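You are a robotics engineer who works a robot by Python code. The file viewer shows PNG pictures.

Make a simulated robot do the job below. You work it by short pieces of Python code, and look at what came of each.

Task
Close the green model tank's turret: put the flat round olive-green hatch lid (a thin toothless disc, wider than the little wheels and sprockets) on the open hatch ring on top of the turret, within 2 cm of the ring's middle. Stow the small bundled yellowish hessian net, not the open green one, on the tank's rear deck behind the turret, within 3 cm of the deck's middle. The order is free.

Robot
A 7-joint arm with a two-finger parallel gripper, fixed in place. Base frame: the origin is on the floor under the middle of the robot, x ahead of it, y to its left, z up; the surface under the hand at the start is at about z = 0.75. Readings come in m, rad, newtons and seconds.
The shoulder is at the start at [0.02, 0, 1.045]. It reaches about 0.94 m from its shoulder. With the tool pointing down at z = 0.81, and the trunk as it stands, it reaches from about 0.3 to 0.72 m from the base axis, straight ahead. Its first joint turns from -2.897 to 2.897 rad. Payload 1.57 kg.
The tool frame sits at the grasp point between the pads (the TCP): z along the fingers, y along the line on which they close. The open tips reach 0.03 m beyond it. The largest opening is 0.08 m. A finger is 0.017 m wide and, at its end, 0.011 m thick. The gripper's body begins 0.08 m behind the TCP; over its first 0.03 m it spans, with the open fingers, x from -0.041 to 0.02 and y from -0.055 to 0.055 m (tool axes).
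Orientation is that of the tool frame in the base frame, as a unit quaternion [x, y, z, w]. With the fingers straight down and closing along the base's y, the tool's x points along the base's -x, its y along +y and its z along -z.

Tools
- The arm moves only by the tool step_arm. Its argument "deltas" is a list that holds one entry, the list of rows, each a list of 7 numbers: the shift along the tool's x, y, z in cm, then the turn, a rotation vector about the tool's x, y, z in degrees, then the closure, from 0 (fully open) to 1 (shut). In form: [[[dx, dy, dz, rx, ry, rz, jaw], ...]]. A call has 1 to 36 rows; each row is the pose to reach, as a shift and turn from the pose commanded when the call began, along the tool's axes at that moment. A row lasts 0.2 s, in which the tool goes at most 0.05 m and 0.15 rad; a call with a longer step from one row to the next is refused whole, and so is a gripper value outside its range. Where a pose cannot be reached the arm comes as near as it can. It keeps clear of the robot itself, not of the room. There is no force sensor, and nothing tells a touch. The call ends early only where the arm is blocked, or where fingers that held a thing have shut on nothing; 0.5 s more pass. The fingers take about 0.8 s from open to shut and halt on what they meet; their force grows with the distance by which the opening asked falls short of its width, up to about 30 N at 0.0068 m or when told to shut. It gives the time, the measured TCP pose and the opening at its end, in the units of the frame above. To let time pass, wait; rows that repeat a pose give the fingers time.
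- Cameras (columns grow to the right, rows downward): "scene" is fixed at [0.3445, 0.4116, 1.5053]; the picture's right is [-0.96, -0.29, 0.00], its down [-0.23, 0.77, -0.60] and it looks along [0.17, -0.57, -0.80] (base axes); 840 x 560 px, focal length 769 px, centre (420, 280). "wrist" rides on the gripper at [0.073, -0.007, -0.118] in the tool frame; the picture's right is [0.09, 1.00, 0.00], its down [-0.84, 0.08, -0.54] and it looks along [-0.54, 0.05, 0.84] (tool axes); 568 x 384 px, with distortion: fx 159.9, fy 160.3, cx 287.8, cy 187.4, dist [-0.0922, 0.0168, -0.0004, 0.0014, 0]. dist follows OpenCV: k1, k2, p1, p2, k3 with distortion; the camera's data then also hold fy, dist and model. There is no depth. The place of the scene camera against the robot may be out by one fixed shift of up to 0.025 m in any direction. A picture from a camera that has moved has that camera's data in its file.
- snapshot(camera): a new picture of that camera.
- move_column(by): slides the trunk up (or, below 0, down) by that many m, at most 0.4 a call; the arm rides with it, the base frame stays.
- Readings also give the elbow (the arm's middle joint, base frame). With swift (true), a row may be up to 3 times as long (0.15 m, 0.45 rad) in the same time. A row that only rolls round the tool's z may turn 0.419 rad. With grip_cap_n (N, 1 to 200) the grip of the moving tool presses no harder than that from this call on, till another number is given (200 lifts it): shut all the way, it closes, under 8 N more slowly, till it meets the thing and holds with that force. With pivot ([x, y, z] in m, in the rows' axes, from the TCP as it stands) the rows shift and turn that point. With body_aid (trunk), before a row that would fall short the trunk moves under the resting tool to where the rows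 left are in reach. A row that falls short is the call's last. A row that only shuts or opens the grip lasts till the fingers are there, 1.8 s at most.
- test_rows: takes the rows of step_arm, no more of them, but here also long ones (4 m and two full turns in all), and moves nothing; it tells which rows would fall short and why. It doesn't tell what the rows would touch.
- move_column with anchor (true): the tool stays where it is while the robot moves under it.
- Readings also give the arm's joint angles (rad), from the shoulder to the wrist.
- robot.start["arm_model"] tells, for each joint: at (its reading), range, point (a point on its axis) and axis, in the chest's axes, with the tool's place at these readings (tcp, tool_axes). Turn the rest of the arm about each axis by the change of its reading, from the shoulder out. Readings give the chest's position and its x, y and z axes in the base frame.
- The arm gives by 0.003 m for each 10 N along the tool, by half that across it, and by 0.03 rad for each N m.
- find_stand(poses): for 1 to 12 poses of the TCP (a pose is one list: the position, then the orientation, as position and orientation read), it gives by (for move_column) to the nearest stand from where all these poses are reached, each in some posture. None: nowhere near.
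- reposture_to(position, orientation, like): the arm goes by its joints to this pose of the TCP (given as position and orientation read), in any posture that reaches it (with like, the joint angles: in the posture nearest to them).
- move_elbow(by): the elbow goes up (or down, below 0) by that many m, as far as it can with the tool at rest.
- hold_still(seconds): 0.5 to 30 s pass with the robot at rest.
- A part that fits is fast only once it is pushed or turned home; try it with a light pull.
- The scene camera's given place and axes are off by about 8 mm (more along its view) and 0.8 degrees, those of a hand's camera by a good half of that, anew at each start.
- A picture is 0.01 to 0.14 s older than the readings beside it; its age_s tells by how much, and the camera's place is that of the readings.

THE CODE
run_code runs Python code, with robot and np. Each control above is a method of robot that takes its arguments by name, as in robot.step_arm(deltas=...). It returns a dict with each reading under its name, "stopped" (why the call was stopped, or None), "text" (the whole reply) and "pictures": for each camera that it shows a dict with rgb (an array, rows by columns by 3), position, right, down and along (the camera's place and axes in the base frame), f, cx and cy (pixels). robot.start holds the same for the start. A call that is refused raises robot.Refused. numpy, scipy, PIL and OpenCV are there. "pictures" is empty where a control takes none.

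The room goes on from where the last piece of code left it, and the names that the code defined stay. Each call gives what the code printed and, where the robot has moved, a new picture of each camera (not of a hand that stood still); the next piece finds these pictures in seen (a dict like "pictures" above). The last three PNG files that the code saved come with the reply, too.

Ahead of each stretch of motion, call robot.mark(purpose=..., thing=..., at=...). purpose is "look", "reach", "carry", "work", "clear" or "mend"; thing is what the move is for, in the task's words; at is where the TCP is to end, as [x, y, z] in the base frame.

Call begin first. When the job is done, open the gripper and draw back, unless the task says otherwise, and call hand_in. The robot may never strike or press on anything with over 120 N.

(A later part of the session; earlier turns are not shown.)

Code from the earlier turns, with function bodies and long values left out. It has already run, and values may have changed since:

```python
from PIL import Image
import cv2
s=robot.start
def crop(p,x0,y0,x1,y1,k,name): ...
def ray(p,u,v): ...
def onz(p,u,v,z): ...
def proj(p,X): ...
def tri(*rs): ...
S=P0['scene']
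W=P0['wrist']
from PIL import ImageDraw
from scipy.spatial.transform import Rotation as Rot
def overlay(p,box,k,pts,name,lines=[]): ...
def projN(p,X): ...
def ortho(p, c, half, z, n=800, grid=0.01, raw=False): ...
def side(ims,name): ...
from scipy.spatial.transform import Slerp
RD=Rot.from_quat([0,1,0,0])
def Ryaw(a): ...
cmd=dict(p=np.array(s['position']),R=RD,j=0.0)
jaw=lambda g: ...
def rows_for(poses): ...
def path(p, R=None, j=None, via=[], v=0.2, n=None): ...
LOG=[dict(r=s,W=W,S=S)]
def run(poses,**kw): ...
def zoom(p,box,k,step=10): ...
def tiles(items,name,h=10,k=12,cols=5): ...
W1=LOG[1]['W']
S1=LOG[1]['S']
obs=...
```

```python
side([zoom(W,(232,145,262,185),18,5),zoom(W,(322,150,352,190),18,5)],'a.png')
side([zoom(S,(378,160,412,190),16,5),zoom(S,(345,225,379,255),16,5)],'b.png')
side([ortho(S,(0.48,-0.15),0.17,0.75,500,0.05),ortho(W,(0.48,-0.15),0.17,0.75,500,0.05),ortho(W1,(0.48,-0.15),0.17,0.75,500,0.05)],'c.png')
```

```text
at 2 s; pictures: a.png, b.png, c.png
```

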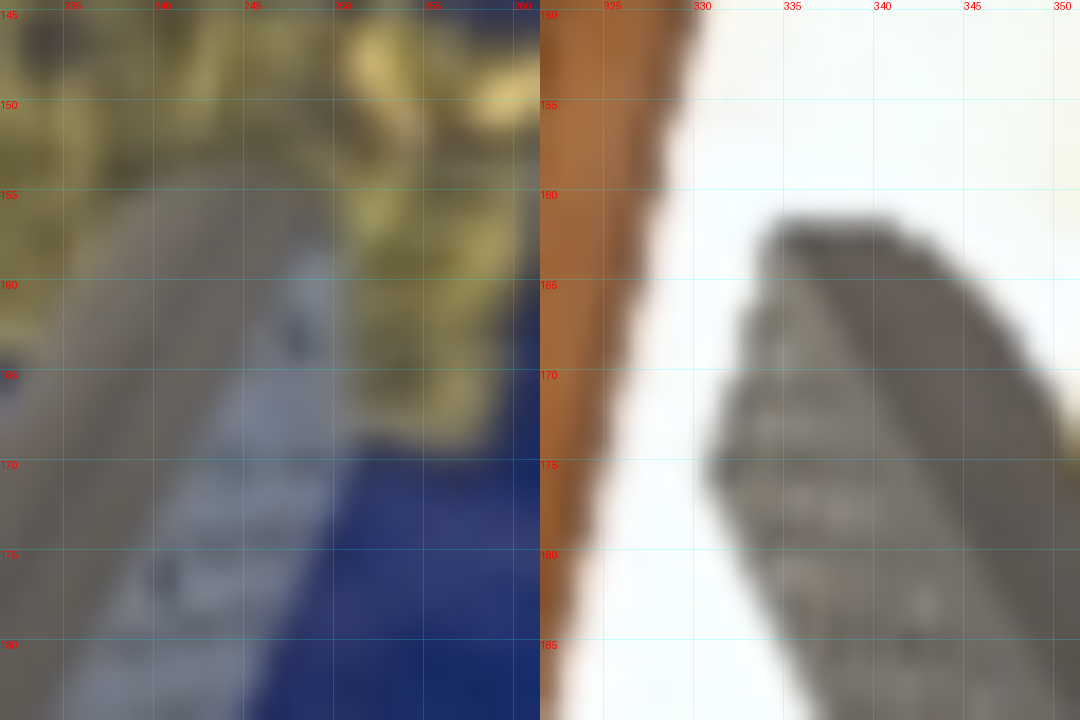

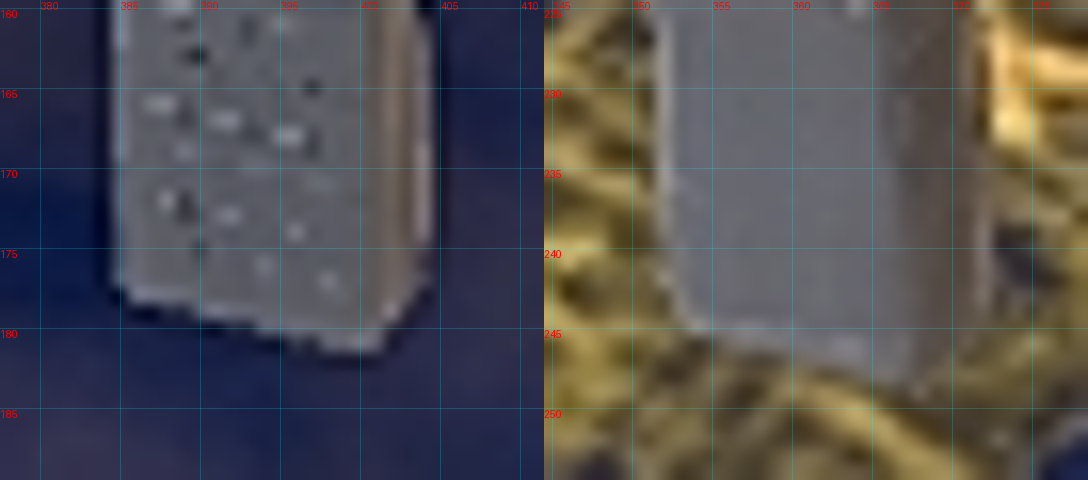

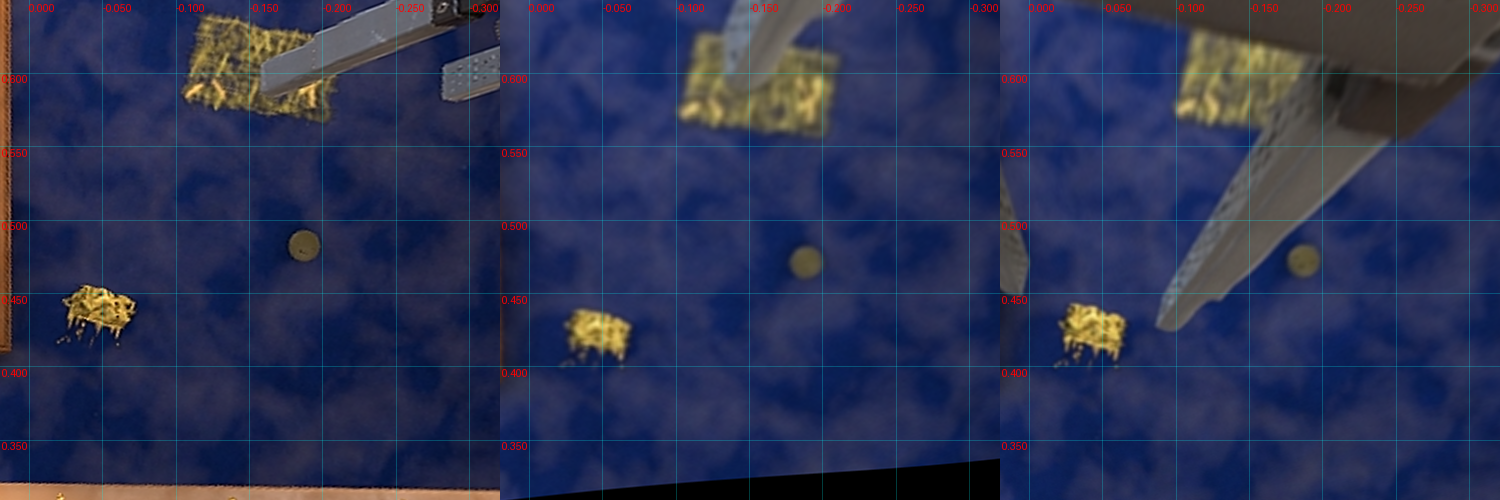

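```python
from scipy.optimize import least_squares
from scipy import ndimage as ndi
def camR(p):
    M=np.stack([p['right'],p['down'],p['along']],1);u,_,vt=np.linalg.svd(M);return u@vt
Rtc=np.array(s['arm_model']['tool_axes'])@camR(W)   # camera axes in the tool frame
def toolpose(k):
    L=LOG[k];return np.array(L['r']['position']),camR(L['W'])@Rtc.T
def adj(p,d):
    q=dict(p);M=camR(p);q['position']=p['position']+M@d[:3];M=M@Rot.from_rotvec(d[3:6]).as_matrix()
    q['right'],q['down'],q['along']=M.T;return q
cal=dict(w=np.zeros(6),s=np.zeros(6),zt=0.75)
cal['s'][:3]=camR(S).T@np.array([-0.013,0,0])
def CW(k):return adj(LOG[k]['W'],cal['w'])
def CS(k):return adj(LOG[k]['S'],cal['s'])
def feat(p,c,half,n):
    a=ortho(p,c,half,cal['zt'],n,raw=True).astype(np.float32);b=cv2.GaussianBlur(a,(0,0),1.5)
    m=(b[...,2]>1.22*b[...,0])&(b[...,2]>1.22*b[...,1])&(b[...,2]>35)
    f=np.log((b[...,0]+b[...,1]+20)/(b[...,2]+10));mf=m.astype(np.float32)
    f=(f-cv2.GaussianBlur(f*mf,(0,0),12)/(cv2.GaussianBlur(mf,(0,0),12)+1e-6))*mf
    return f,ndi.binary_erosion(m,iterations=3)
def cloth(ks):
    c=(0.52,-0.05);half=0.4;n=801;h=20;sr=10
    F0,M0=feat(CS(0),c,half,n);out={}
    for k in ks:
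        cw=CW(k);F,M=feat(cw,c,half,n)
        for i in range(40,n-40,35):
            for j in range(40,n-40,35):
                if M0[i-h:i+h+1,j-h:j+h+1].mean()<0.999 or M[i-h-3:i+h+4,j-h-3:j+h+4].mean()<0.999:continue
                cc=cv2.matchTemplate(F[i-h-sr:i+h+sr+1,j-h-sr:j+h+sr+1],F0[i-h:i+h+1,j-h:j+h+1],cv2.TM_CCOEFF_NORMED)
                a,b=np.unravel_index(cc.argmax(),cc.shape)
                if cc.max()<0.88 or min(a,b)==0 or max(a,b)==2*sr:continue
                da=.5*(cc[a-1,b]-cc[a+1,b])/(cc[a-1,b]-2*cc[a,b]+cc[a+1,b]);db=.5*(cc[a,b-1]-cc[a,b+1])/(cc[a,b-1]-2*cc[a,b]+cc[a,b+1])
                X=lambda i,j:np.array([c[0]+half-i*1e-3,c[1]+half-j*1e-3,cal['zt']])
                o=out.setdefault('cl%d_%d'%(i,j),{'S':projN(CS(0),X(i,j))});o[k]=projN(cw,X(i+a+da-sr,j+b+db-sr))
    return out
obs={
'lid':{'S':(453.3,250.0),0:(221.8,96.8),1:(203,192.2)},
'pc1':{'S':(442,414.6),0:(345,75.1),1:(363.3,133.0)},
'pc2':{'S':(196.6,348.2),0:(319.7,201.9)},
'muz':{'S':(212.8,540),0:(432.3,173.4),1:(525.5,235.8)},
'fr1':{'S':(480,345),1:(273.4,131.9)},
'fr2':{'S':(469.8,374.1),1:(306.9,127.2)},
}
# fingertip inner corners: (view, camera, side y, side x, pixel)
fobs=[(0,'W',-1,1,(250.1,155.0)),(0,'W',-1,-1,(251.6,169.0)),(0,'W',1,1,(334.1,161.4)),(0,'W',1,-1,(330.4,176.0)),
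(1,'W',-1,1,(258,155.4)),(1,'W',-1,-1,(258.4,169.5)),(1,'W',1,1,(326.8,160.7)),(1,'W',1,-1,(323.4,175.3)),
(0,'S',-1,1,(401.0,181.8)),(0,'S',-1,-1,(384.6,178.0)),(1,'S',-1,1,(480.8,307.6)),(1,'S',-1,-1,(468.4,302.0))]
def BA(cl,verbose=True):
    O={**obs,**cl};names=list(O);X0=[]
    for n in names:
        X0.append(onz(CS(0),*O[n]['S'],cal['zt']) if n.startswith('cl') else tri(*[ray(CS(0) if k=='S' else CW(k),*uv) for k,uv in O[n].items()])[0])
    views=sorted({k for o in O.values() for k in o if k!='S'}|{f[0] for f in fobs})
    idx={k:[i for i,n in enumerate(names) if k in O[n]] for k in views+['S']}
    UV={k:np.array([O[names[i]][k] for i in idx[k]]).reshape(-1,2) for k in idx}
    isc=np.array([n.startswith('cl') for n in names]);nv=len(views)
    def res(x,parts=False):
        w,sc,zt,tz,hw,go=x[:6],x[6:12],x[12],x[13],x[14],x[15];E=x[16:16+6*nv].reshape(-1,6);X=x[16+6*nv:].reshape(-1,3)
        cams={k:adj(LOG[k]['W'],w+E[i]) for i,k in enumerate(views)};cams['S']=adj(S,sc)
        r={k:((projN(cams[k],X[idx[k]])-UV[k])/np.where(isc[idx[k]],0.5,0.35)[:,None]).ravel() for k in idx}
        f=[]
        for k,c,sy,sx,uv in fobs:
            T,R=toolpose(k);P=T+R@np.array([sx*hw,sy*(LOG[k]['r']['finger_gap']/2+go),tz])
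            f.append((projN(adj(LOG[k]['W'],w) if c=='W' else cams['S'],P)-uv)/0.5)
        r['f']=np.ravel(f);r['pl']=(X[isc,2]-zt)/0.0001
        r['pr']=np.r_[w/[.004,.004,.006,.008,.008,.008],sc/[.015,.015,.018,.014,.014,.014],(zt-.75)/.006,(tz-.03)/.0015,(hw-.0083)/.001,go/.0008,(E/[.0003,.0003,.0003,.001,.001,.001]).ravel()]
        return r if parts else np.concatenate(list(r.values()))
    x0=np.r_[cal['w'],cal['s'],cal['zt'],.03,.0085,0,np.zeros(6*nv),np.ravel(X0)]
    o=least_squares(res,x0,x_scale=1e-3,loss='soft_l1',f_scale=2.0);x=o.x
    sd=np.sqrt(np.diag(np.linalg.inv(o.jac.T@o.jac)))
    cal.update(w=x[:6],s=x[6:12],zt=x[12],tz=x[13],hw=x[14],go=x[15]);X=x[16+6*nv:].reshape(-1,3);SD=sd[16+6*nv:].reshape(-1,3)
    print(cal,'sd',sd[:16]);pr=res(x,True);print({k:round(float(np.sqrt(np.mean(v**2))),2) for k,v in pr.items() if len(v)});print('f',np.round(pr['f']*.5,1))
    for i,n in enumerate(names):
        if not isc[i]:print(n,X[i],SD[i]*1e3)
    return dict(zip(names,X))
for it in range(2):
    cl=cloth([0,1]);print(len(cl),[sum(k in o for o in cl.values()) for k in(0,1)]);PT=BA(cl)
side([ortho(c,(0.43,-0.047),0.04,cal['zt']+0.008,500) for c in (CS(0),CW(0),CW(1))],'a.png')
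```

```text
73 [68, 51]
{'w': array([-0.0037,  0.0058,  0.0054,  0.0056, -0.0087,  0.0104]), 's': array([ 0.0072,  0.0071, -0.001 ,  0.0088,  0.0022, -0.0175]), 'zt': np.float64(0.7495172310291097), 'tz': np.float64(0.030020806773109473), 'hw': np.float64(0.00792761678825083), 'go': np.float64(0.0002838560549051124)} sd [0.0005 0.0009 0.0015 0.002  0.003  0.0031 0.0029 0.0019 0.0023 0.002
 0.0034 0.0029 0.0017 0.0014 0.0002 0.0003]
{0: 0.22, 1: 0.21, 'S': 0.18, 'f': 0.89, 'pl': 0.02, 'pr': 0.86}
f [ 0.9 -0.6  0.   0.4 -0.  -0.6  0.1 -0.9 -0.3  0.2 -0.4  1.  -0.2  0.2
  0.  -0.  -0.7 -0.2  0.5 -0.   0.1  0.2  0.  -0.3]
lid [ 0.475  -0.191   0.7515] [0.8113 1.1329 2.1518]
pc1 [0.421  0.04   0.7616] [0.6435 0.5083 1.7907]
pc2 [0.7091 0.0455 0.7605] [1.1898 1.2778 2.1843]
muz [0.5704 0.251  0.824 ] [1.3542 1.0241 1.8193]
fr1 [ 0.4062 -0.0651  0.7499] [0.5427 0.6873 2.0835]
fr2 [ 0.4072 -0.024   0.7501] [0.5479 0.5506 1.9216]
99 [92, 55]
{'w': array([-0.0038,  0.0056,  0.0053,  0.0043, -0.0085,  0.0103]), 's': array([ 0.0077,  0.0071, -0.0011,  0.0089,  0.0016, -0.0172]), 'zt': np.float64(0.74952001088119), 'tz': np.float64(0.03001649428396538), 'hw': np.float64(0.007934421372439892), 'go': np.float64(0.00030577820767447905)} sd [0.0005 0.0008 0.0015 0.0016 0.0028 0.003  0.0026 0.0018 0.0024 0.0019
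 0.0031 0.0029 0.0017 0.0014 0.0002 0.0003]
{0: 0.19, 1: 0.2, 'S': 0.12, 'f': 0.89, 'pl': 0.02, 'pr': 0.91}
f [ 0.9 -0.6  0.   0.4 -0.  -0.6  0.1 -0.9 -0.3  0.2 -0.4  1.  -0.2  0.2
 -0.  -0.  -0.8 -0.2  0.4  0.   0.2  0.2  0.1 -0.3]
lid [ 0.4751 -0.191   0.7516] [0.7779 1.1304 2.144 ]
pc1 [0.421  0.04   0.7617] [0.6407 0.5034 1.7807]
pc2 [0.7091 0.0456 0.7609] [1.1833 1.244  2.1399]
muz [0.5704 0.251  0.8242] [1.3325 1.0144 1.7662]
fr1 [ 0.4063 -0.0651  0.7499] [0.5286 0.6859 2.0755]
fr2 [ 0.4073 -0.024   0.7501] [0.54   0.5484 1.9138]
at 2 s; pictures: a.png
```

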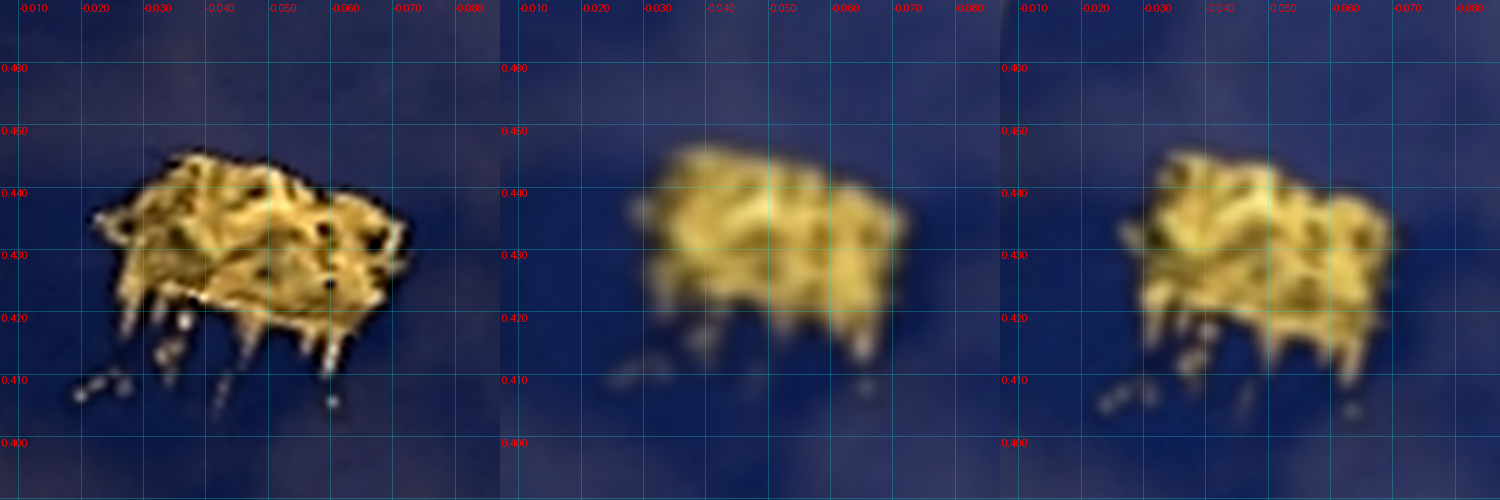

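```python
robot.mark(purpose='reach',thing='bundled yellowish hessian net',at=[0.4313,-0.0502,0.7815])
ps=path([0.4313,-0.0502,0.7815],Ryaw(-14),jaw(0.054),via=[[0.4313,-0.0502,0.81]],v=0.09)
ps+=[(ps[-1][0],ps[-1][1],1.0)]
r=run(ps,grip_cap_n=6)
zoom(LOG[-1]['W'],(240,130,350,210),9).save('a.png')
zoom(LOG[-1]['S'],(415,300,505,400),9).save('b.png')
```

```text
clock: 6.5
position: [0.4305, -0.0502, 0.7827]
orientation: [0.12, 0.993, 0.001, 0.0]
finger_gap: 0.0045
joint angles: [0.122, 0.632, 0.0, 2.101, 0.0, 0.412, 0.119]
elbow: [0.2619, -0.0268, 1.3146]
joints allow a turn about the tool's z of: [3.84, -4.189]
trunk travel left (down, up): [-0.06, 0.055]
chest position: [0.0006, 0.0007, 1.0447]
chest axes: [[1.0, 0.0, 0.0], [0.0, 1.0, 0.0], [0.0, 0.0, 1.0]]
stopped None cmd [ 0.4313 -0.0502  0.7815] err mm [-0.8  0.   1.2]
at 7 s; pictures: scene, wrist, a.png, b.png
```

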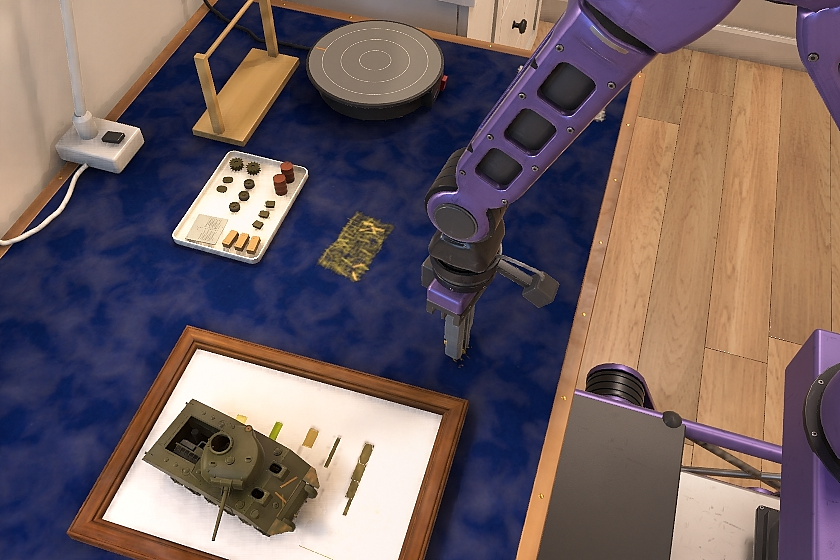

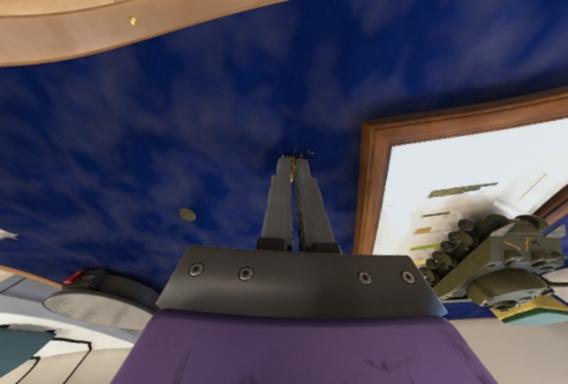

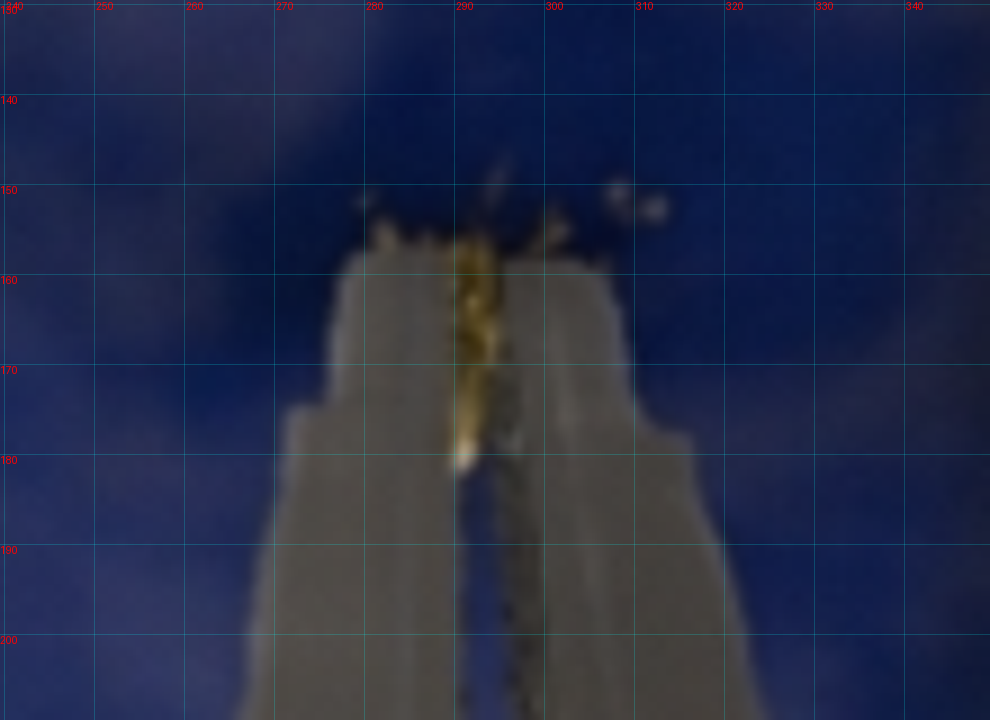

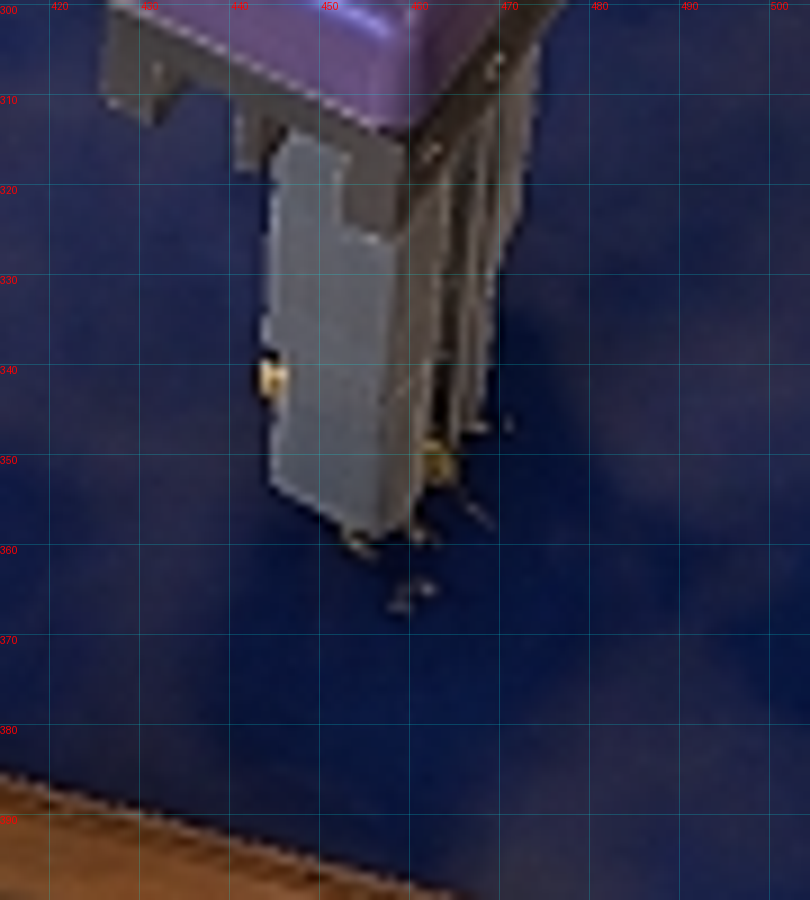

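```python
W2=LOG[2]['W']
zoom(W1,(400,180,530,280),9).save('a.png')
zoom(W2,(415,200,568,320),8).save('b.png')
zoom(W,(360,130,440,215),11).save('c.png')
for n,a,b in [('ring',(220.2,442.2),(393.0,186)),('ant',(248.1,427.9),(385.8,177.1)),('hatchL',(275,467.7),(397.7,158)),('hatchR',(257.3,493),(409,161.3)),('h2',(164.5,447.8),(379.3,200.5))]:
    print(n,tri(ray(CS(0),*a),ray(CW(0),*b)))
for z in(.80,.81):
  for n,a in dict(r1=(192,398.3),r2=(142,459),h1=(190.7,415.3),h2=(164.5,447.8),h3=(195,463.8)).items(): print(n,onz(CS(0),*a,z))
```

```text
ring (array([0.6035, 0.1677, 0.8322]), [0.0003380046471439278, 0.0003380046471437401])
ant (array([0.586 , 0.1452, 0.8297]), [0.00033554314191619065, 0.0003355431419161053])
hatchL (array([0.5509, 0.1674, 0.8103]), [0.0002618882416528264, 0.0002618882416528888])
hatchR (array([0.5557, 0.1955, 0.8104]), [0.00020937628504356877, 0.00020937628504363648])
h2 (array([0.6649, 0.1782, 0.8003]), [5.455394681007259e-05, 5.455394681005378e-05])
r1 [0.6654 0.1208 0.8   ]
r2 [0.68   0.1952 0.8   ]
h1 [0.6575 0.1385 0.8   ]
h2 [0.6651 0.1781 0.8   ]
h3 [0.6289 0.1839 0.8   ]
r1 [0.6607 0.125  0.81  ]
r2 [0.6751 0.1984 0.81  ]
h1 [0.6529 0.1425 0.81  ]
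h2 [0.6604 0.1815 0.81  ]
h3 [0.6247 0.1872 0.81  ]
at 7 s; pictures: a.png, b.png, c.png
```

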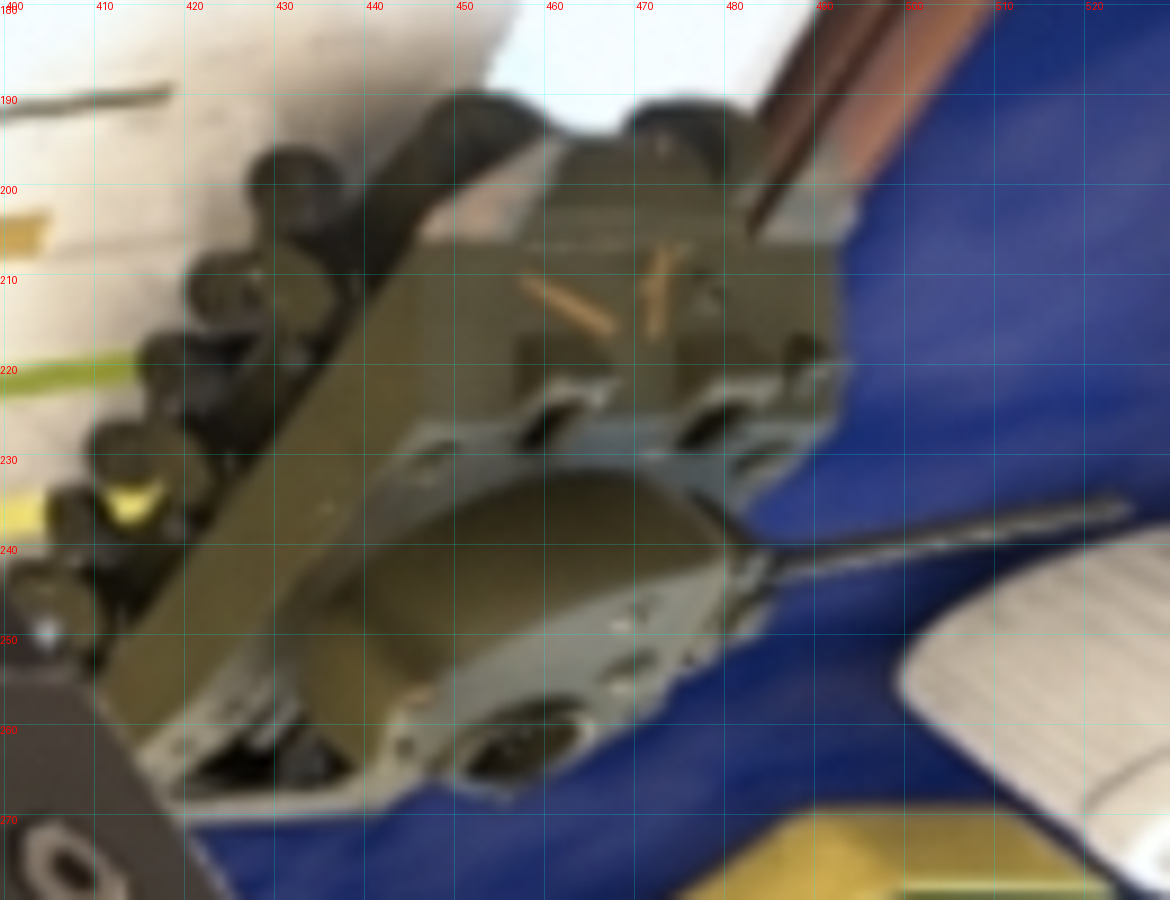

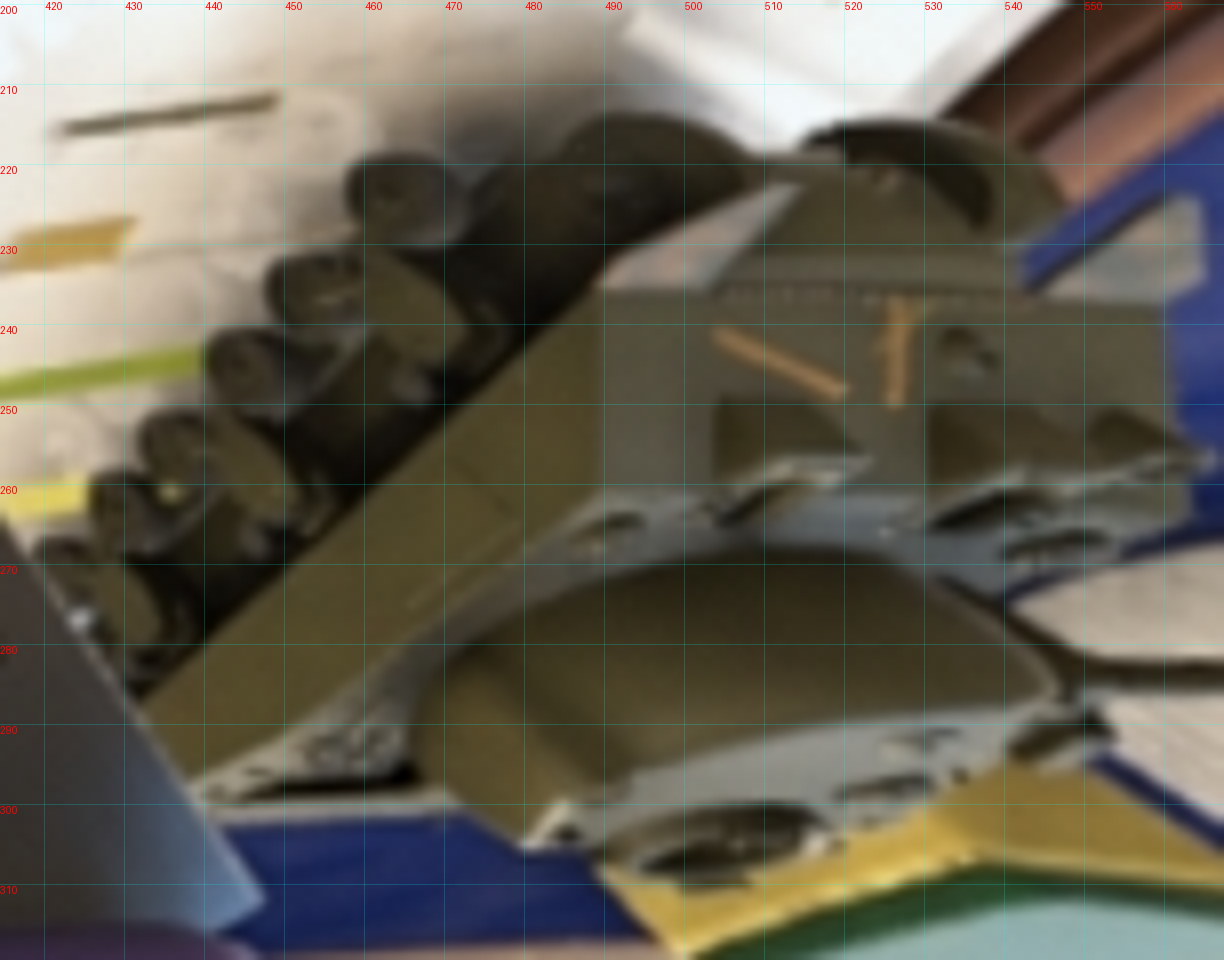

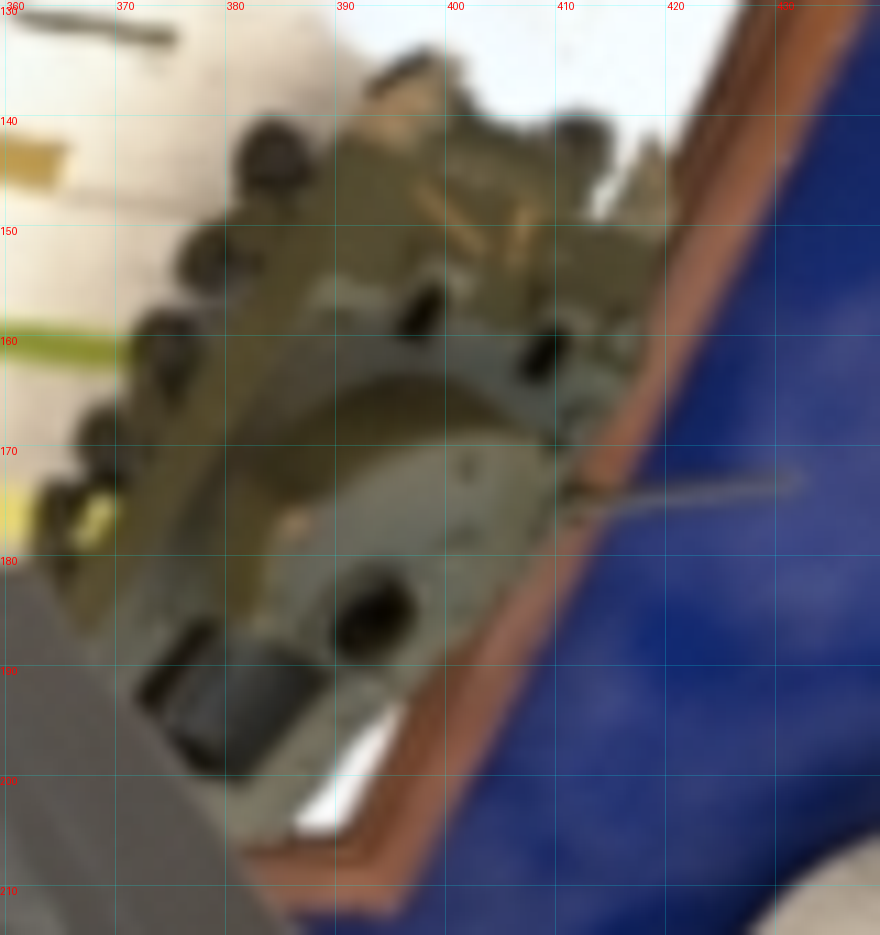

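```python
robot.mark(purpose='carry',thing='bundled yellowish hessian net',at=[0.652,0.160,0.838])
ps=path([0.652,0.160,0.88],Ryaw(-12),via=[[0.4313,-0.0502,0.93],[0.63,0.13,0.94]],v=0.22)
print(np.array([p[0] for p in ps]))
r=run(ps)
zoom(LOG[-1]['W'],(220,70,370,200),8).save('a.png')
zoom(LOG[-1]['S'],(100,340,280,500),6).save('b.png')
```

```text
[[ 0.4314 -0.0501  0.7879]
 [ 0.4332 -0.0485  0.8056]
 [ 0.44   -0.0423  0.8311]
 [ 0.4551 -0.0285  0.8588]
 [ 0.4785 -0.0071  0.8826]
 [ 0.5073  0.0194  0.8998]
 [ 0.5385  0.0484  0.9102]
 [ 0.5696  0.0776  0.9143]
 [ 0.5983  0.1049  0.9127]
 [ 0.6226  0.1286  0.9063]
 [ 0.6402  0.1465  0.8961]
 [ 0.6496  0.157   0.8851]
 [ 0.652   0.16    0.88  ]]
clock: 9.5
position: [0.6519, 0.1598, 0.8805]
orientation: [0.105, 0.995, -0.002, -0.001]
finger_gap: 0.0045
joint angles: [-0.237, 0.976, 0.023, 1.019, -0.023, 1.148, 0.468]
elbow: [0.3288, 0.075, 1.2169]
joints allow a turn about the tool's z of: [2.793, -3.84]
trunk travel left (down, up): [-0.06, 0.055]
chest position: [0.0006, 0.0007, 1.0447]
chest axes: [[1.0, 0.0, 0.0], [0.0, 1.0, 0.0], [0.0, 0.0, 1.0]]
stopped None cmd [0.652 0.16  0.88 ] err mm [-0.1 -0.2  0.5]
at 9 s; pictures: scene, wrist, a.png, b.png
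```

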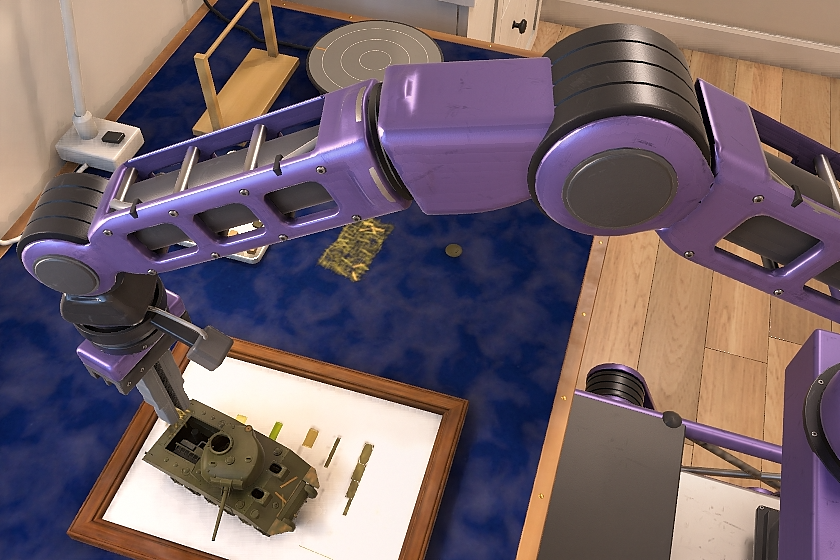

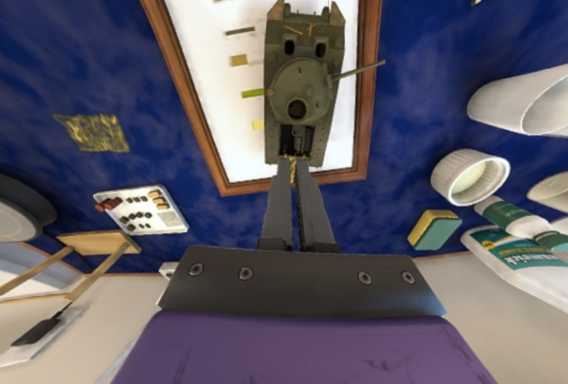

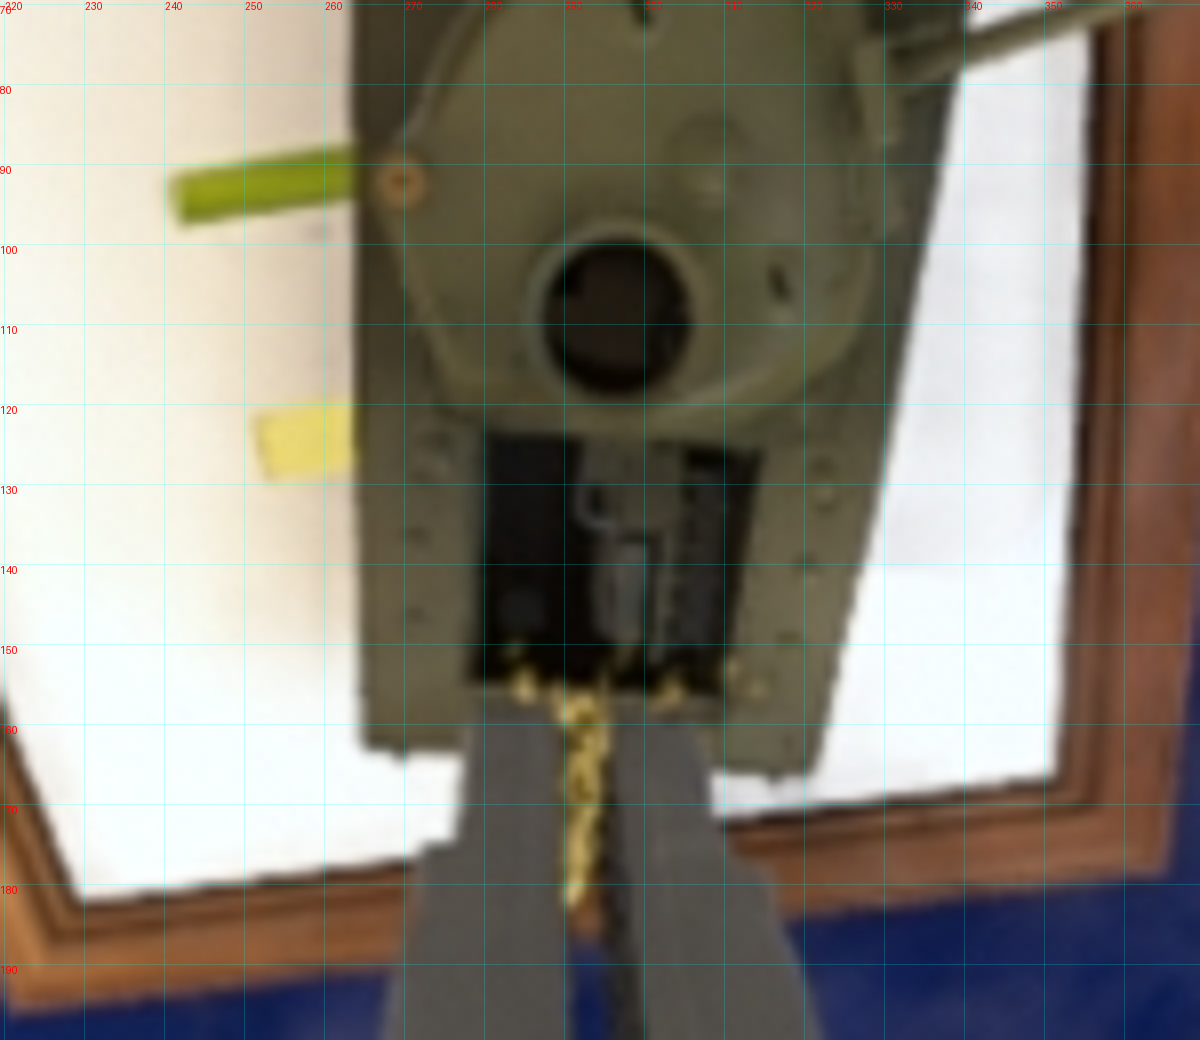

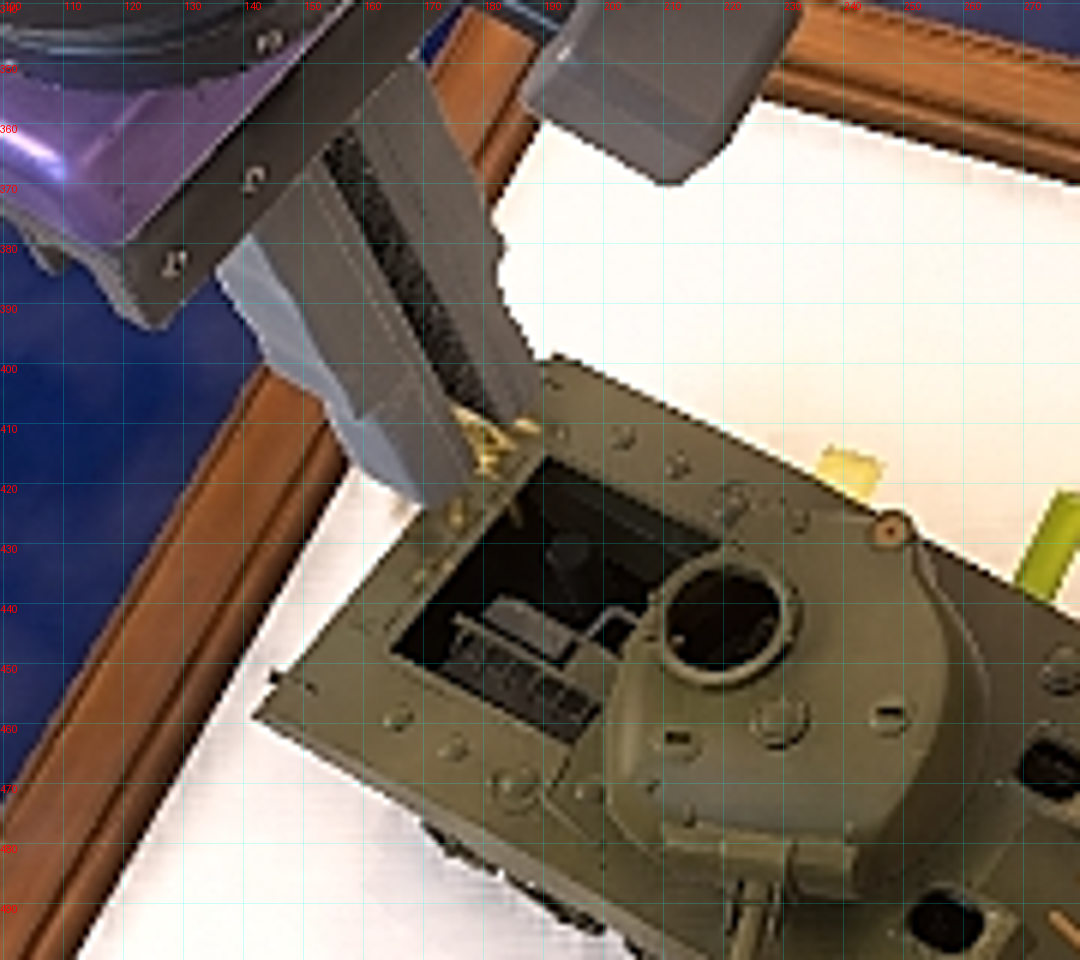

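```python
W3=LOG[3]['W'];S3=LOG[3]['S']
obs.update({
'ring':{'S':(220.0,442.0),0:(393.3,185.6),3:(296.6,108.9)},
'ant':{'S':(248.0,428.0),0:(386,177),1:(446,256.7),3:(269.7,92.1)},
'h1':{'S':(190.6,415.2),0:(371.8,193),3:(277.8,154.7)},
'h2':{'S':(164.4,447.8),3:(309.6,156.6)},
'h3':{'S':(194.6,463.6),3:(314.9,125.7)},
'r1':{'S':(191.7,398.2),3:(264.7,163.2)},
'r2':{'S':(141.6,458.9),3:(321.5,166.3)},
})
obs['pc2'][3]=(229.3,182.3);obs['muz'][3]=(384.5,62);obs['lid'][2]=(187.5,214.5);obs['pc1'][2]=(392,146.5)
tiles([(n+' '+str(k),S if k=='S' else LOG[k]['W'],uv) for n,o in obs.items() for k,uv in o.items() if k in(2,3) or (k=='S' and n in('ring','ant','h1','h2','h3','r1','r2'))],'c.png',h=13,k=10)
cl=cloth([0,1,2,3]);print(len(cl),[sum(k in o for o in cl.values()) for k in range(4)]);PT=BA(cl)
side([ortho(c,(0.635,0.162),0.055,0.802,700) for c in (CS(0),CW(3))],'a.png')
```

```text
107 [92, 55, 41, 33]
{'w': array([-0.0035,  0.0056,  0.0049,  0.0041, -0.0106,  0.0114]), 's': array([ 0.006 ,  0.0082, -0.0049,  0.0099,  0.0032, -0.015 ]), 'zt': np.float64(0.7488153691932008), 'tz': np.float64(0.030039297499081814), 'hw': np.float64(0.007973751862373011), 'go': np.float64(0.0003628546291059186)} sd [0.0003 0.0008 0.0015 0.0012 0.0014 0.0014 0.0013 0.0015 0.0016 0.0015
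 0.0016 0.0013 0.0016 0.0014 0.0002 0.0003]
{0: 1.21, 1: 0.28, 2: 0.24, 3: 0.6, 'S': 0.21, 'f': 0.96, 'pl': 0.01, 'pr': 1.03}
f [ 1.  -0.5  0.1  0.5 -0.  -0.6  0.2 -0.8 -0.3  0.3 -0.4  1.1 -0.2  0.2
  0.  -0.  -0.5  0.1  0.7  0.4  0.2 -0.1  0.1 -0.7]
lid [ 0.475  -0.1914  0.7511] [0.6234 0.8515 1.8604]
pc1 [0.4213 0.041  0.7617] [0.4543 0.393  1.6846]
pc2 [0.7108 0.0454 0.7604] [0.9485 0.7751 2.0708]
muz [0.5725 0.2526 0.8234] [0.6978 0.5334 1.6739]
fr1 [ 0.4062 -0.065   0.7491] [0.5064 0.6334 2.028 ]
fr2 [ 0.4073 -0.0237  0.7493] [0.4848 0.4845 1.8618]
ring [0.6037 0.1695 0.8337] [0.6059 0.4717 1.8066]
ant [0.5864 0.147  0.8307] [0.5486 0.4255 1.6613]
h1 [0.6524 0.1446 0.8145] [1.1207 0.9326 2.7593]
h2 [0.6635 0.1813 0.8065] [0.8766 0.5614 2.1303]
h3 [0.6256 0.1889 0.8121] [0.6946 0.505  1.9623]
r1 [0.6659 0.1229 0.8033] [1.5389 1.1558 3.5266]
r2 [0.6813 0.1967 0.8013] [0.9055 0.5745 2.067 ]
at 9 s; pictures: c.png, a.png
```

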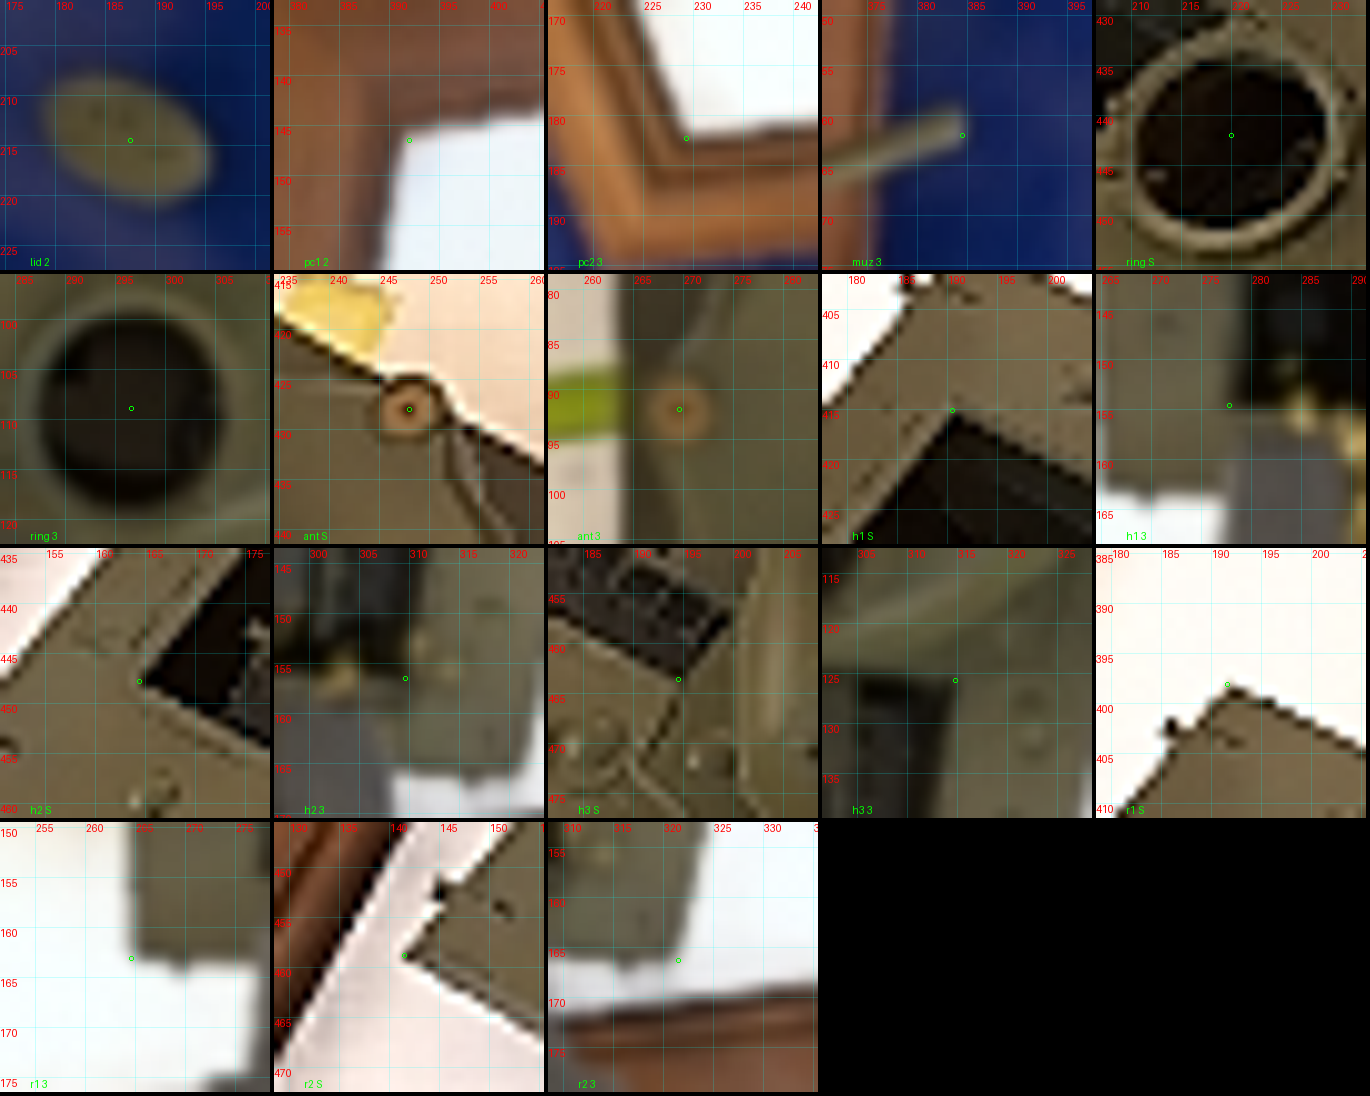

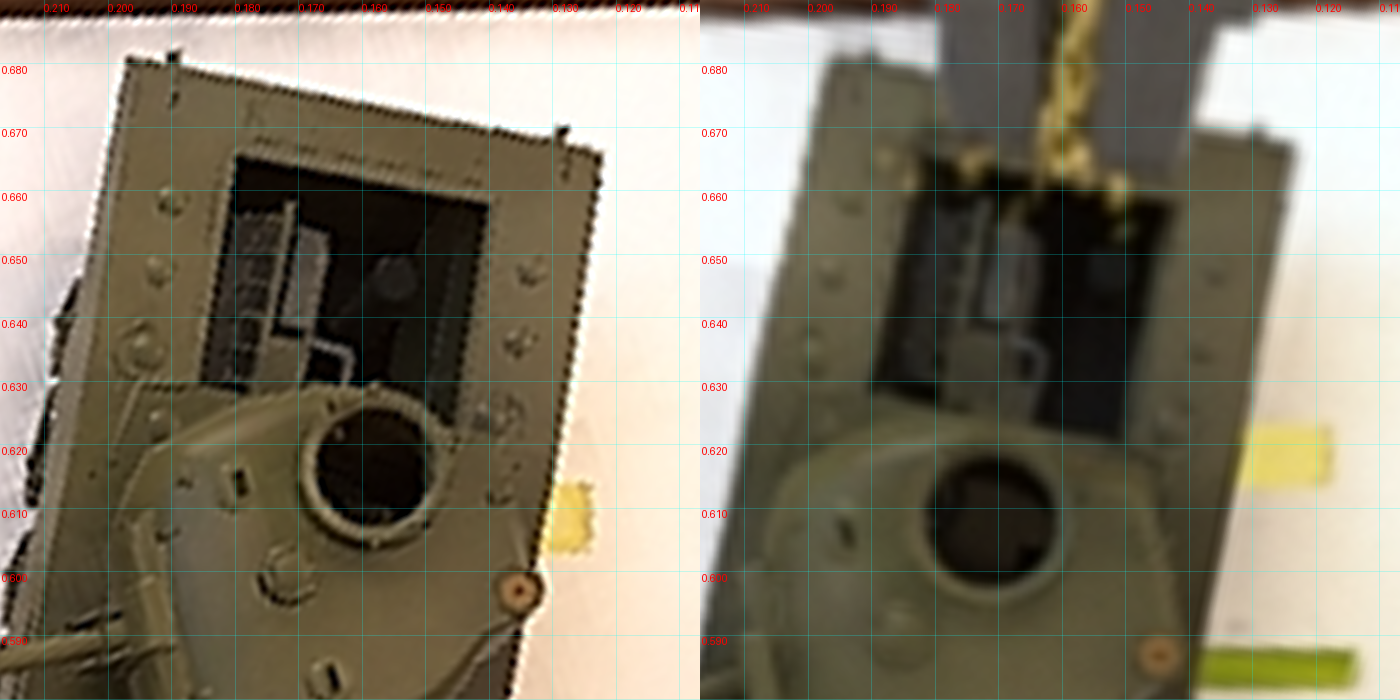

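```python
del obs['h1'][0];obs['muz'][3]=(384.6,60.8);obs['pc1'][2]=(391.5,145.9);obs['ring']['S']=(220.0,442.7)
PT=BA(cl)
robot.mark(purpose='carry',thing='bundled yellowish hessian net',at=[0.6545,0.163,0.841])
ps=path([0.6545,0.163,0.841],via=[[0.6545,0.163,0.86]],v=0.07)
r=run(ps)
robot.mark(purpose='clear',thing='bundled yellowish hessian net',at=[0.6545,0.163,0.89])
r=run([(cmd['p'],cmd['R'],jaw(g)) for g in (0.014,0.024,0.035,0.046)])
zoom(LOG[-1]['W'],(230,100,360,210),8).save('a.png')
zoom(LOG[-1]['S'],(120,370,260,490),7).save('b.png')
```

```text
{'w': array([-0.0036,  0.0056,  0.0049,  0.0042, -0.0102,  0.011 ]), 's': array([ 0.0063,  0.008 , -0.0051,  0.0097,  0.0029, -0.0157]), 'zt': np.float64(0.748794956240212), 'tz': np.float64(0.030037947015401405), 'hw': np.float64(0.007972833334852533), 'go': np.float64(0.0003708655385440173)} sd [0.0003 0.0008 0.0015 0.0011 0.0014 0.0014 0.0013 0.0015 0.0016 0.0015
 0.0016 0.0013 0.0016 0.0014 0.0002 0.0003]
{0: 0.21, 1: 0.23, 2: 0.22, 3: 0.27, 'S': 0.17, 'f': 0.95, 'pl': 0.01, 'pr': 0.99}
f [ 1.  -0.5  0.1  0.5 -0.  -0.6  0.1 -0.8 -0.2  0.3 -0.4  1.1 -0.2  0.2
  0.   0.  -0.4  0.2  0.8  0.4  0.1 -0.1  0.1 -0.7]
lid [ 0.4751 -0.1914  0.7511] [0.6236 0.8509 1.8623]
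pc1 [0.4211 0.0409 0.7613] [0.4551 0.3877 1.6824]
pc2 [0.7107 0.0456 0.7604] [0.9486 0.7726 2.0737]
muz [0.5721 0.2527 0.8235] [0.6435 0.5199 1.6715]
fr1 [ 0.4062 -0.065   0.749 ] [0.5073 0.6343 2.0291]
fr2 [ 0.4072 -0.0237  0.7492] [0.4856 0.4854 1.8628]
ring [0.6038 0.1698 0.8326] [0.5925 0.4516 1.7601]
ant [0.5863 0.147  0.8306] [0.5452 0.4193 1.6606]
h1 [0.6556 0.1423 0.8072] [1.0666 0.7484 2.6731]
h2 [0.6636 0.1813 0.8061] [0.8706 0.5584 2.1279]
h3 [0.6256 0.1889 0.8117] [0.6904 0.5016 1.9602]
r1 [0.6662 0.1227 0.8024] [1.5479 1.1614 3.5392]
r2 [0.6813 0.1968 0.8009] [0.8997 0.571  2.0651]
clock: 10.7
position: [0.6542, 0.1625, 0.8416]
orientation: [0.105, 0.995, -0.001, -0.001]
finger_gap: 0.0045
joint angles: [-0.243, 1.042, 0.021, 1.009, -0.023, 1.093, 0.471]
elbow: [0.34, 0.0791, 1.1968]
joints allow a turn about the tool's z of: [2.793, -3.84]
trunk travel left (down, up): [-0.06, 0.055]
chest position: [0.0007, 0.0007, 1.0446]
chest axes: [[1.0, 0.0, -0.0001], [0.0, 1.0, 0.0], [0.0001, 0.0, 1.0]]
stopped None cmd [0.6545 0.163  0.841 ] err mm [-0.3 -0.5  0.6]
clock: 12.5
position: [0.6541, 0.1624, 0.842]
orientation: [0.105, 0.995, -0.001, -0.001]
finger_gap: 0.0466
joint angles: [-0.243, 1.04, 0.021, 1.011, -0.021, 1.093, 0.471]
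elbow: [0.3429, 0.078, 1.1964]
joints allow a turn about the tool's z of: [2.793, -3.84]
trunk travel left (down, up): [-0.06, 0.055]
chest position: [0.0006, 0.0007, 1.0446]
chest axes: [[1.0, 0.0, 0.0], [0.0, 1.0, 0.0], [0.0, 0.0, 1.0]]
stopped None cmd [0.6545 0.163  0.841 ] err mm [-0.4 -0.6  1. ]
at 13 s; pictures: scene, wrist, a.png, b.png
```

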